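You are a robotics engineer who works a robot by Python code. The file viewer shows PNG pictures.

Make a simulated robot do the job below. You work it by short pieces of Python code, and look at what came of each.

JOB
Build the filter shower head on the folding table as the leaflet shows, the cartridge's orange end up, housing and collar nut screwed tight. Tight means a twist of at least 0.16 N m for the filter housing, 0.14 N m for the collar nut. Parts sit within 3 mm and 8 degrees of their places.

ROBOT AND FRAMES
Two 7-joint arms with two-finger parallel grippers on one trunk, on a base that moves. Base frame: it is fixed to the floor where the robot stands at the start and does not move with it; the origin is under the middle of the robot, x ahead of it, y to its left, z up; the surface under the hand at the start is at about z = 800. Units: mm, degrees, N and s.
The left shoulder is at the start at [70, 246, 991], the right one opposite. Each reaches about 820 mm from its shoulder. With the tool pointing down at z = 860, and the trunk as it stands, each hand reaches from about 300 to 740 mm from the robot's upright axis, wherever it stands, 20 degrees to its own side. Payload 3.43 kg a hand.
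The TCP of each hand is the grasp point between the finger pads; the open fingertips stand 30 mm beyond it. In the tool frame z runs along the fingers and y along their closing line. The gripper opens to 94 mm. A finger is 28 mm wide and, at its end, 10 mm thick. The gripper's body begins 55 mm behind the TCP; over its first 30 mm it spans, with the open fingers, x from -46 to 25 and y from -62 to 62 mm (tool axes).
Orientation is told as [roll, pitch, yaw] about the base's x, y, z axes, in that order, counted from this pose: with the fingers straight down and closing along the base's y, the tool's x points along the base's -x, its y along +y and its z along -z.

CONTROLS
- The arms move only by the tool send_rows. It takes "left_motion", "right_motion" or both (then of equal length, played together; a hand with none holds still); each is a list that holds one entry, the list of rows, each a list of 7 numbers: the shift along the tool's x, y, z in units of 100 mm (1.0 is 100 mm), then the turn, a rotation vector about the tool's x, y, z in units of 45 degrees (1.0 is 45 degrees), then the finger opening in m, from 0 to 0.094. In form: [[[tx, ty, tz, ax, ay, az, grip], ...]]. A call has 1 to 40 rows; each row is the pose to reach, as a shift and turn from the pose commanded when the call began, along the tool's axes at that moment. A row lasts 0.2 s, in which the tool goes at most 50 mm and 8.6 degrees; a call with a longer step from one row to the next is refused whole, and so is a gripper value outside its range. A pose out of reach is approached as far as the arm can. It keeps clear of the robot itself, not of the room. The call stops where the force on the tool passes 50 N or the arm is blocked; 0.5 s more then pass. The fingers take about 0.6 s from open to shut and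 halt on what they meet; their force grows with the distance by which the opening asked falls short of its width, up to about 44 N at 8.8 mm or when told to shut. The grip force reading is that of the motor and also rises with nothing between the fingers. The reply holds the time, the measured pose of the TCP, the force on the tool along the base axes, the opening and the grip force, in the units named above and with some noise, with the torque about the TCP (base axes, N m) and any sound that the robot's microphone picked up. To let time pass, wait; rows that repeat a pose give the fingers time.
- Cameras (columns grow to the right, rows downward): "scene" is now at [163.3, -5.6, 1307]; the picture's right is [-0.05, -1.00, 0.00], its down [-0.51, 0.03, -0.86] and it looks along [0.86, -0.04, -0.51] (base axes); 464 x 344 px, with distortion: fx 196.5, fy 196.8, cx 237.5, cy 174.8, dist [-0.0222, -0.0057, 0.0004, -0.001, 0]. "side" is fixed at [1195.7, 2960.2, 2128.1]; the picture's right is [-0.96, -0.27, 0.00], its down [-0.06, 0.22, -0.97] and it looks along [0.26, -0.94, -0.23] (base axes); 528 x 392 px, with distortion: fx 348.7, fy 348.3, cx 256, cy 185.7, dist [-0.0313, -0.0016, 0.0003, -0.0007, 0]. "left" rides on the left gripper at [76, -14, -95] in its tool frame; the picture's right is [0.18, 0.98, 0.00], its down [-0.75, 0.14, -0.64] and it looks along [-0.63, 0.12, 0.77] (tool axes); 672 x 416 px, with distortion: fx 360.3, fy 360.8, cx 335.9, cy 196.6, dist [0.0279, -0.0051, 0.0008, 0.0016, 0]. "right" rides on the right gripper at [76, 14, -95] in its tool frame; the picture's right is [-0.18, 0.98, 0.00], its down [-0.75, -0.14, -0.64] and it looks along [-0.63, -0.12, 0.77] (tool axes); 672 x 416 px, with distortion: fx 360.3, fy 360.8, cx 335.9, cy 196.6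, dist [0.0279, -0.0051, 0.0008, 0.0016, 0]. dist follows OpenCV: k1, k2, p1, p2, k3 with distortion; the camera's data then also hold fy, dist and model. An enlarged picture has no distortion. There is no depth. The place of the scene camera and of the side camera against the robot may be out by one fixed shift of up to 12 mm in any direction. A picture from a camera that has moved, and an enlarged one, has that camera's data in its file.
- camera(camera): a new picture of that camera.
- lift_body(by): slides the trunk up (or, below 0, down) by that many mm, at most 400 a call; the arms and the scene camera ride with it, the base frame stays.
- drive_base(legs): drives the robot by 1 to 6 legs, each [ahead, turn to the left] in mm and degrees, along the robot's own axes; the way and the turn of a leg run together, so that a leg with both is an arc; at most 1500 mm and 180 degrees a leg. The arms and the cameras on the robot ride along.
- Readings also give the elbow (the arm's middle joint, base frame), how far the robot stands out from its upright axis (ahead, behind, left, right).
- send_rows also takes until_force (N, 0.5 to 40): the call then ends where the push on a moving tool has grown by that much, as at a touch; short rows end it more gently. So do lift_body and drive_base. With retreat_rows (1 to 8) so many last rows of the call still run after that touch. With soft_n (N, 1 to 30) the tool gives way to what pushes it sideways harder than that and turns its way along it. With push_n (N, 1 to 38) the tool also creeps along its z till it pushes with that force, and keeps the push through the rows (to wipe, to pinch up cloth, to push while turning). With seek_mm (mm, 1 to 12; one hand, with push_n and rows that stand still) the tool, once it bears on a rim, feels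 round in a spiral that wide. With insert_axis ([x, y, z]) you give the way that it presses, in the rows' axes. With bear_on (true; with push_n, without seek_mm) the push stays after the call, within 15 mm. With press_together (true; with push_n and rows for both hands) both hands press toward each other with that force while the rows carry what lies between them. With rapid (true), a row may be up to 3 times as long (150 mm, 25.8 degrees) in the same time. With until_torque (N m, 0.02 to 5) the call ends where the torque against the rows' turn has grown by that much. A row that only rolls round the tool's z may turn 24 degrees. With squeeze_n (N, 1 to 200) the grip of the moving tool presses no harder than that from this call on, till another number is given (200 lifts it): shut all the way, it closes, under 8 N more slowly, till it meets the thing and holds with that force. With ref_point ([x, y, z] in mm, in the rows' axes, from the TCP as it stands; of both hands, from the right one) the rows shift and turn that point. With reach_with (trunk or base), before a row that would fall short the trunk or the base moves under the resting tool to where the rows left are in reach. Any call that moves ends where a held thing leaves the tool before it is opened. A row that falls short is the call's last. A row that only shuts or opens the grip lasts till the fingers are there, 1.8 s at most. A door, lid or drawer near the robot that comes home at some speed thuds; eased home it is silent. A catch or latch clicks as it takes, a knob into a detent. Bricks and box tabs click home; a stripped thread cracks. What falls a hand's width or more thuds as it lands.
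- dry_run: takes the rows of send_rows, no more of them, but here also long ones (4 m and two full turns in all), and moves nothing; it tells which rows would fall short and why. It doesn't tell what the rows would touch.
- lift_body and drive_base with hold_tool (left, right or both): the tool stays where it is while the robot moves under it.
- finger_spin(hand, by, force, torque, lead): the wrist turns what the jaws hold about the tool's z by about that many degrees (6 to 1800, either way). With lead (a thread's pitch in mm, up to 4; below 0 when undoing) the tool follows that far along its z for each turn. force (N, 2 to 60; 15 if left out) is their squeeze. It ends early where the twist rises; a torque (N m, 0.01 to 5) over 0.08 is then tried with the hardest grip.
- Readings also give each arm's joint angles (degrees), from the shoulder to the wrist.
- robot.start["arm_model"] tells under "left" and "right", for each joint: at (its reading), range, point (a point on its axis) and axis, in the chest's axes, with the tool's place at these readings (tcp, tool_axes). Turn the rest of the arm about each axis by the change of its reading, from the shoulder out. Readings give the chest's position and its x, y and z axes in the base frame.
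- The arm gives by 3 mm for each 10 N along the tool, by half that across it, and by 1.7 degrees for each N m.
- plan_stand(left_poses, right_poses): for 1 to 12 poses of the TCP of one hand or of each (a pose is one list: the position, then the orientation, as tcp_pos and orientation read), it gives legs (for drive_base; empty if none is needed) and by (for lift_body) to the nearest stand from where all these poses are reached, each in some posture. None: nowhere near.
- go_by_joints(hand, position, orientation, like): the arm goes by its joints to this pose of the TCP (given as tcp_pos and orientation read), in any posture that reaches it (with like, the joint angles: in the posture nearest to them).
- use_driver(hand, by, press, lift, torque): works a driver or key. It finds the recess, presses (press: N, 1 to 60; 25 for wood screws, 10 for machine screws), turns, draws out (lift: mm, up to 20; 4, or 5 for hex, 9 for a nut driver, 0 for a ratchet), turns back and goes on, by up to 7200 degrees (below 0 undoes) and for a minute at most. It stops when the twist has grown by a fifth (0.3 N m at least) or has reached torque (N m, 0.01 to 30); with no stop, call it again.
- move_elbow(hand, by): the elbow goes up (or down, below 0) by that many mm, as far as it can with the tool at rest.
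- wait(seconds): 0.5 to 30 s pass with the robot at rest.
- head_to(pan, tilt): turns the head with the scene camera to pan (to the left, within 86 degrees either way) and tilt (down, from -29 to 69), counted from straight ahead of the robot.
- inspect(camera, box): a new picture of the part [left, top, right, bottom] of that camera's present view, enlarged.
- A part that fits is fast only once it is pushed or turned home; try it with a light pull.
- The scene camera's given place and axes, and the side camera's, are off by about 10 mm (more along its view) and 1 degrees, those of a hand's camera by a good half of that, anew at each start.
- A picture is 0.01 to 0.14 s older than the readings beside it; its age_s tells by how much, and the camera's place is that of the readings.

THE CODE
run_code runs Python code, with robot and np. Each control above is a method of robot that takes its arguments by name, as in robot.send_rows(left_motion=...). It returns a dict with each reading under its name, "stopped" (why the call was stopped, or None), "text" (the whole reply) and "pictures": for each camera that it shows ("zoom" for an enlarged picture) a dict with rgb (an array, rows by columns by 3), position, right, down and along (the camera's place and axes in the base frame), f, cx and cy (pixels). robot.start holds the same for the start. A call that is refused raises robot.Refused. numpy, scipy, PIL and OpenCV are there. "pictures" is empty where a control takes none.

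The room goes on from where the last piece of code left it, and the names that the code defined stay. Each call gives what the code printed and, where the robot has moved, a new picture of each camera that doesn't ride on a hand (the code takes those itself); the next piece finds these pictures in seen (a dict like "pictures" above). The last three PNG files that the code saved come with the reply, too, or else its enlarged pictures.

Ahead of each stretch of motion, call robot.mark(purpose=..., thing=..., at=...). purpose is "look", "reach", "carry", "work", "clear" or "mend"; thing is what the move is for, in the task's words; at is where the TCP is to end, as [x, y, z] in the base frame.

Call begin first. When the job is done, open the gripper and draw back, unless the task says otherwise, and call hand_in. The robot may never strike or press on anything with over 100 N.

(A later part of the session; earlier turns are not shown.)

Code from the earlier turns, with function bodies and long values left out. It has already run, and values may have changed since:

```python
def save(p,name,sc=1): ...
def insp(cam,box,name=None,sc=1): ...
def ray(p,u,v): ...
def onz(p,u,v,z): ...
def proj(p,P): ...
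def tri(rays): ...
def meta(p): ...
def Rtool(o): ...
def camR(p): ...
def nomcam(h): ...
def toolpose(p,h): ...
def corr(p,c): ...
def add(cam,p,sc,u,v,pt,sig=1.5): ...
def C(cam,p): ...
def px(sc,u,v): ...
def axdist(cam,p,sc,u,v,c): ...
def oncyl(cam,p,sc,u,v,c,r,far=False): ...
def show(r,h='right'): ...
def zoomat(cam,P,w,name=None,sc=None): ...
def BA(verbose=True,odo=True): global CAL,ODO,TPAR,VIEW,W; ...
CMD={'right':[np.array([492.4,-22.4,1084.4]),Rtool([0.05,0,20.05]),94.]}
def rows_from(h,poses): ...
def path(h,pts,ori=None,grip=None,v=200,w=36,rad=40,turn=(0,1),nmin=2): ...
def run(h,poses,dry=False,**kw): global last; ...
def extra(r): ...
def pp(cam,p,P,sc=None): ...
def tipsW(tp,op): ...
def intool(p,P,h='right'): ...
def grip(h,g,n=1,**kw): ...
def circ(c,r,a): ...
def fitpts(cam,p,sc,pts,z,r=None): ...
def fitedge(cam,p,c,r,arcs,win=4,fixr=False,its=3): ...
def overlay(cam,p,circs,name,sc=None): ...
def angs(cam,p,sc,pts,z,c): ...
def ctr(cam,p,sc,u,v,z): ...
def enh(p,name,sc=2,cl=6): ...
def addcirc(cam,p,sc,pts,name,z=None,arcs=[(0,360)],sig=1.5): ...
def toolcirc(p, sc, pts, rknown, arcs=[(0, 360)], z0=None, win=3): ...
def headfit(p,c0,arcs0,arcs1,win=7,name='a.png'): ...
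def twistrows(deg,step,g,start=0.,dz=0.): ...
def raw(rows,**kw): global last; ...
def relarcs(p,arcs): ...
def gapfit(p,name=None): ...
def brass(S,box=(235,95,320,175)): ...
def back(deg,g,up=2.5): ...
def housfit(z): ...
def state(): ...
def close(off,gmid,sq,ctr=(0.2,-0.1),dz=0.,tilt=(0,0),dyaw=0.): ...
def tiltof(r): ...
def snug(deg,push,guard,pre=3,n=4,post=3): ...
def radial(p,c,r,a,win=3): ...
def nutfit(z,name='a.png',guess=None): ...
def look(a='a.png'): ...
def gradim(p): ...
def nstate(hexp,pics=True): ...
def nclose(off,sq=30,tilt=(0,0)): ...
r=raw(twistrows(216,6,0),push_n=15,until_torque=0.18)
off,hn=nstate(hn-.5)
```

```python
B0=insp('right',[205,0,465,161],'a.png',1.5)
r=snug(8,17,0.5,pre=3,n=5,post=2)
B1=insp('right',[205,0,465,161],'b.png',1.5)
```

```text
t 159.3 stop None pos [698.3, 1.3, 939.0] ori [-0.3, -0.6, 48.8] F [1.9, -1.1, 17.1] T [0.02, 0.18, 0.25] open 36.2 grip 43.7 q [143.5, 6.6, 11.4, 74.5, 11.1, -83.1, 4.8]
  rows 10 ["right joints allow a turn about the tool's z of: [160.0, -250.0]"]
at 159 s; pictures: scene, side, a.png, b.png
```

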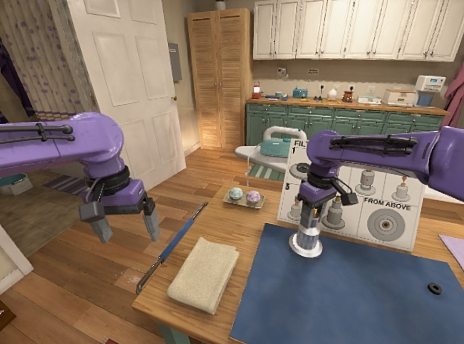

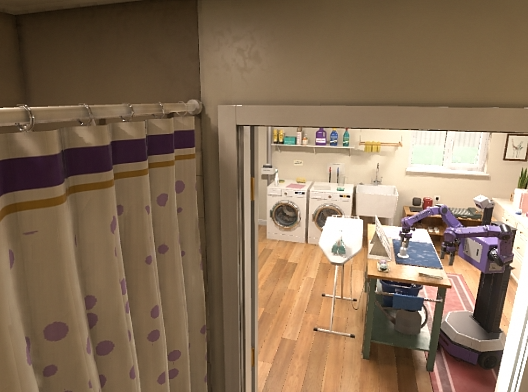

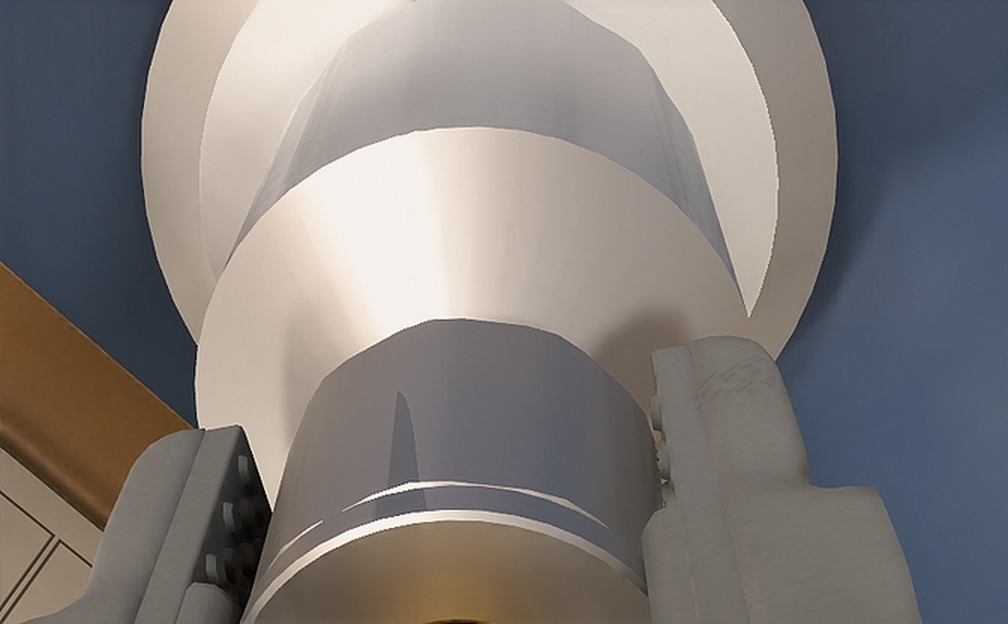

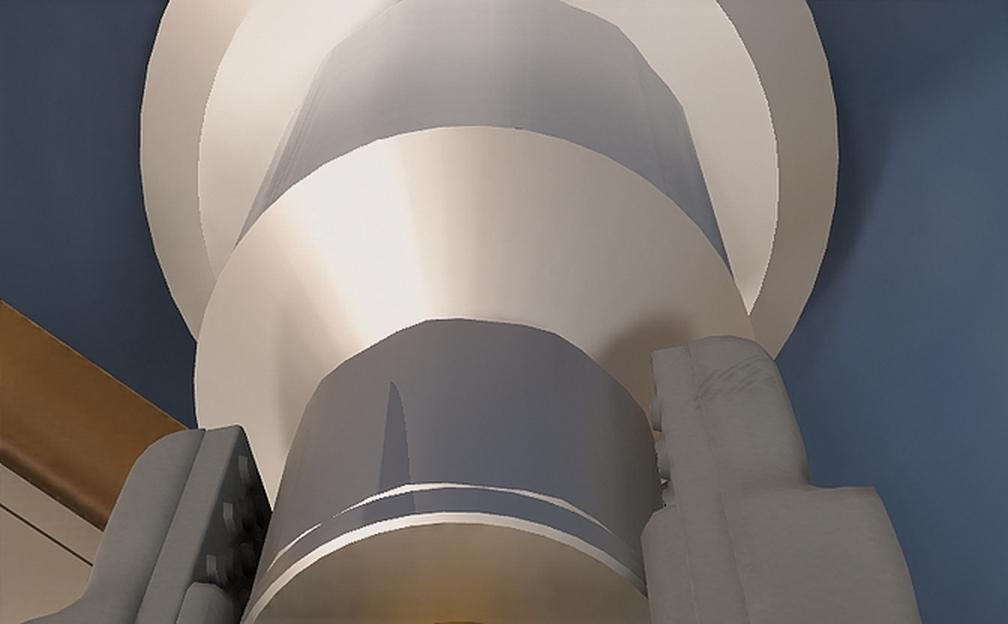

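```python
CMD['right']=[np.array([698.2,1.0,932.5]),Rtool([-0.2,-0.3,48.4]),0]
c=CMD['right'][0].copy(); Rr=CMD['right'][1]
pre=[(c+[0,0,3],Rr,70),(c+[0,0,8],Rr,70)]
CMD['right'][0]=c+[0,0,8]
ps=path('right',[[c[0],c[1],1040],[590,-170,1060]],grip=70,rad=35,v=180)
CMD['right'][0]=c
robot.mark(purpose='clear',thing='filter shower head',at=[590,-170,1060])
r=run('right',pre+ps)
F1=zoomat('scene',[698,0,885],84,'a.png'); F2=zoomat('side',[698,0,885],26,'b.png'); F3=insp('side',[360,205,460,285],'c.png',2)
```

```text
t 163.3 stop None pos [589.5, -170.0, 1055.3] ori [-0.2, -0.1, 48.4] F [0.3, -0.5, 0.3] T [0.02, -0.01, 0.02] open 70.0 grip 0.1 q [169.3, 55.7, 33.1, 100.3, -8.7, -125.4, 42.9]
  cmd [ 590. -170. 1060.] rows 13 ["right joints allow a turn about the tool's z of: [130.0, -250.0]"]
at 163 s; pictures: scene, side, a.png, b.png, c.png
```

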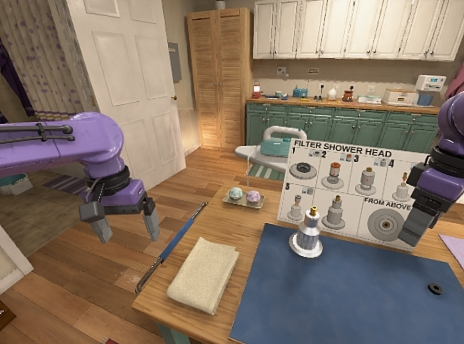

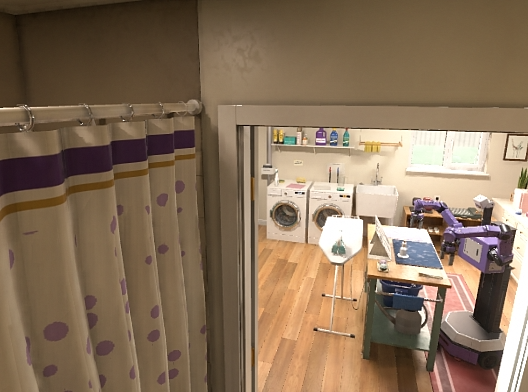

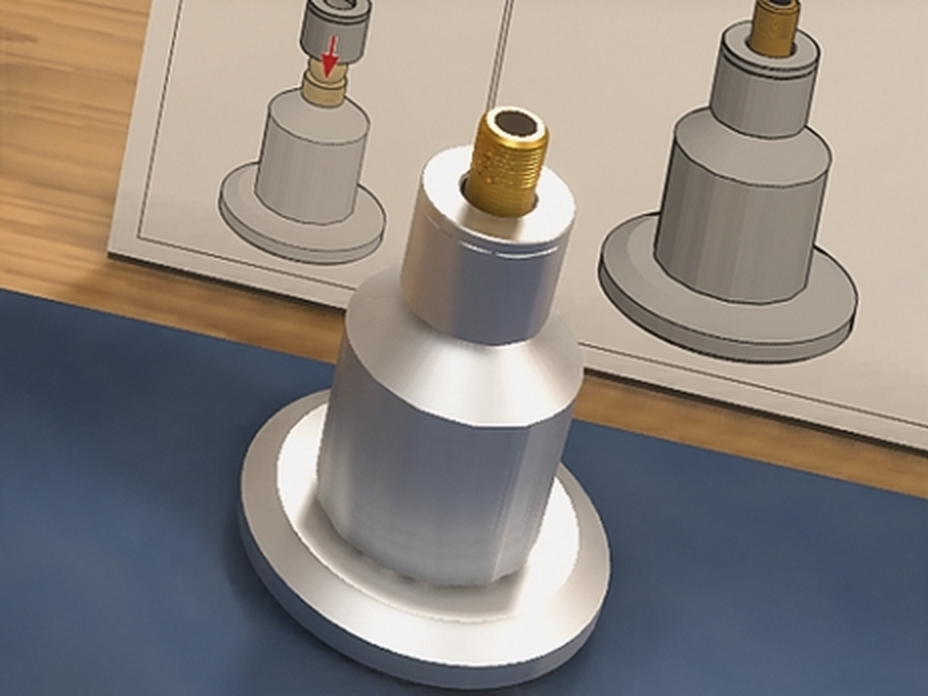

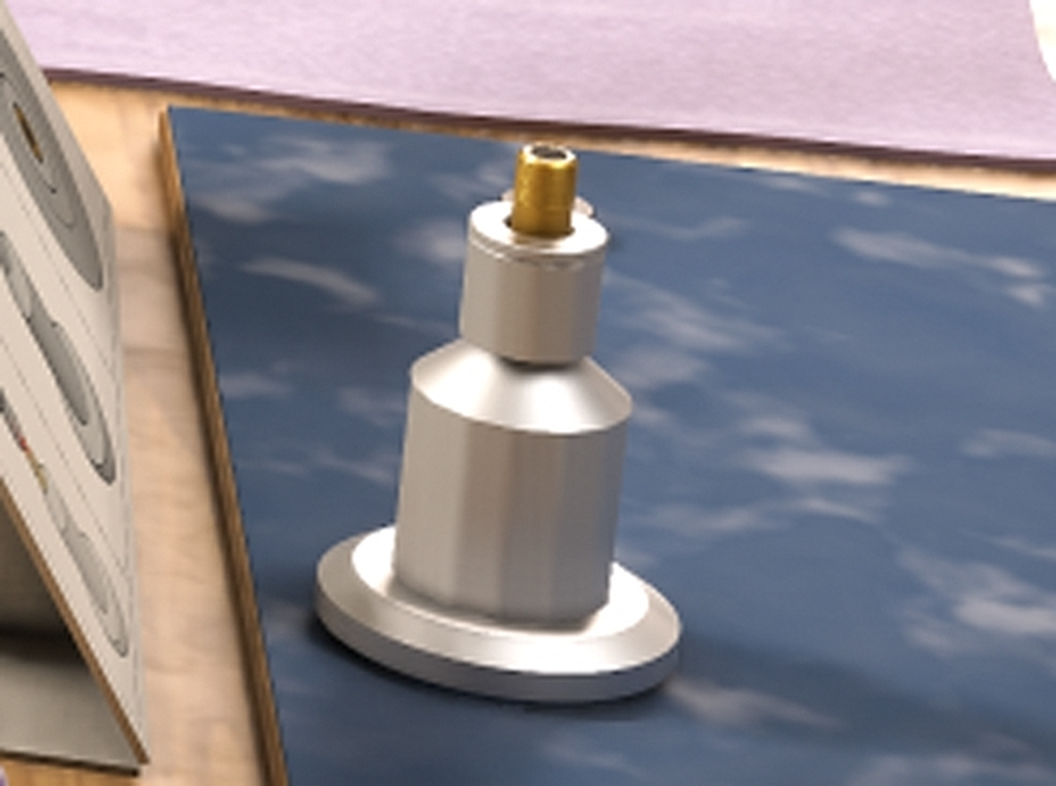

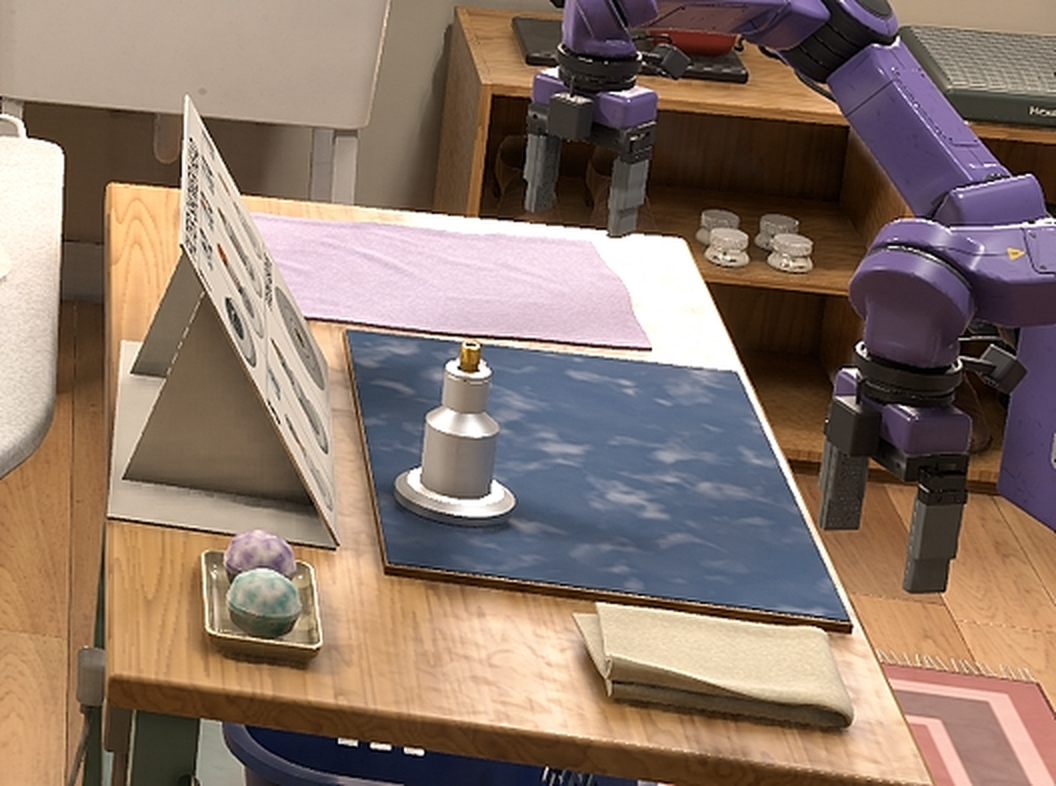

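```python
for nm,a,b in (('stem top',(516,123),(548,152)),('nut top',(498,193),(538,225)),('head rim',(425,527),(498,600))):
    print(nm,tri([ray(C('scene',F1),*px(2,*a)),ray(C('side',F2),*px(2,*b))]))
F4=zoomat('right',[698,0,880],200,'a.png')
```

```text
stem top (array([696.48,   0.56, 962.39]), [0.22737256575355727, 0.22737256575381698])
nut top (array([696.99,   0.77, 939.64]), [0.36413686603352124, 0.3641368660334942])
head rim (array([695.99,  -0.83, 820.66]), [1.141674510531642, 1.141674510531569])
at 163 s; pictures: a.png
```

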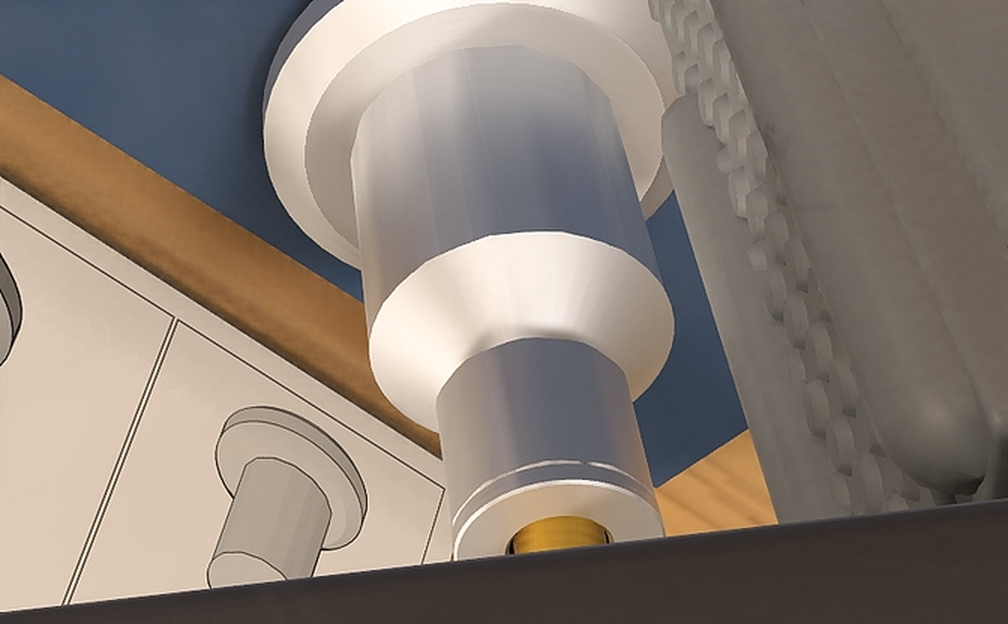

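Request:
hand_in()

```text
Handed in.
```

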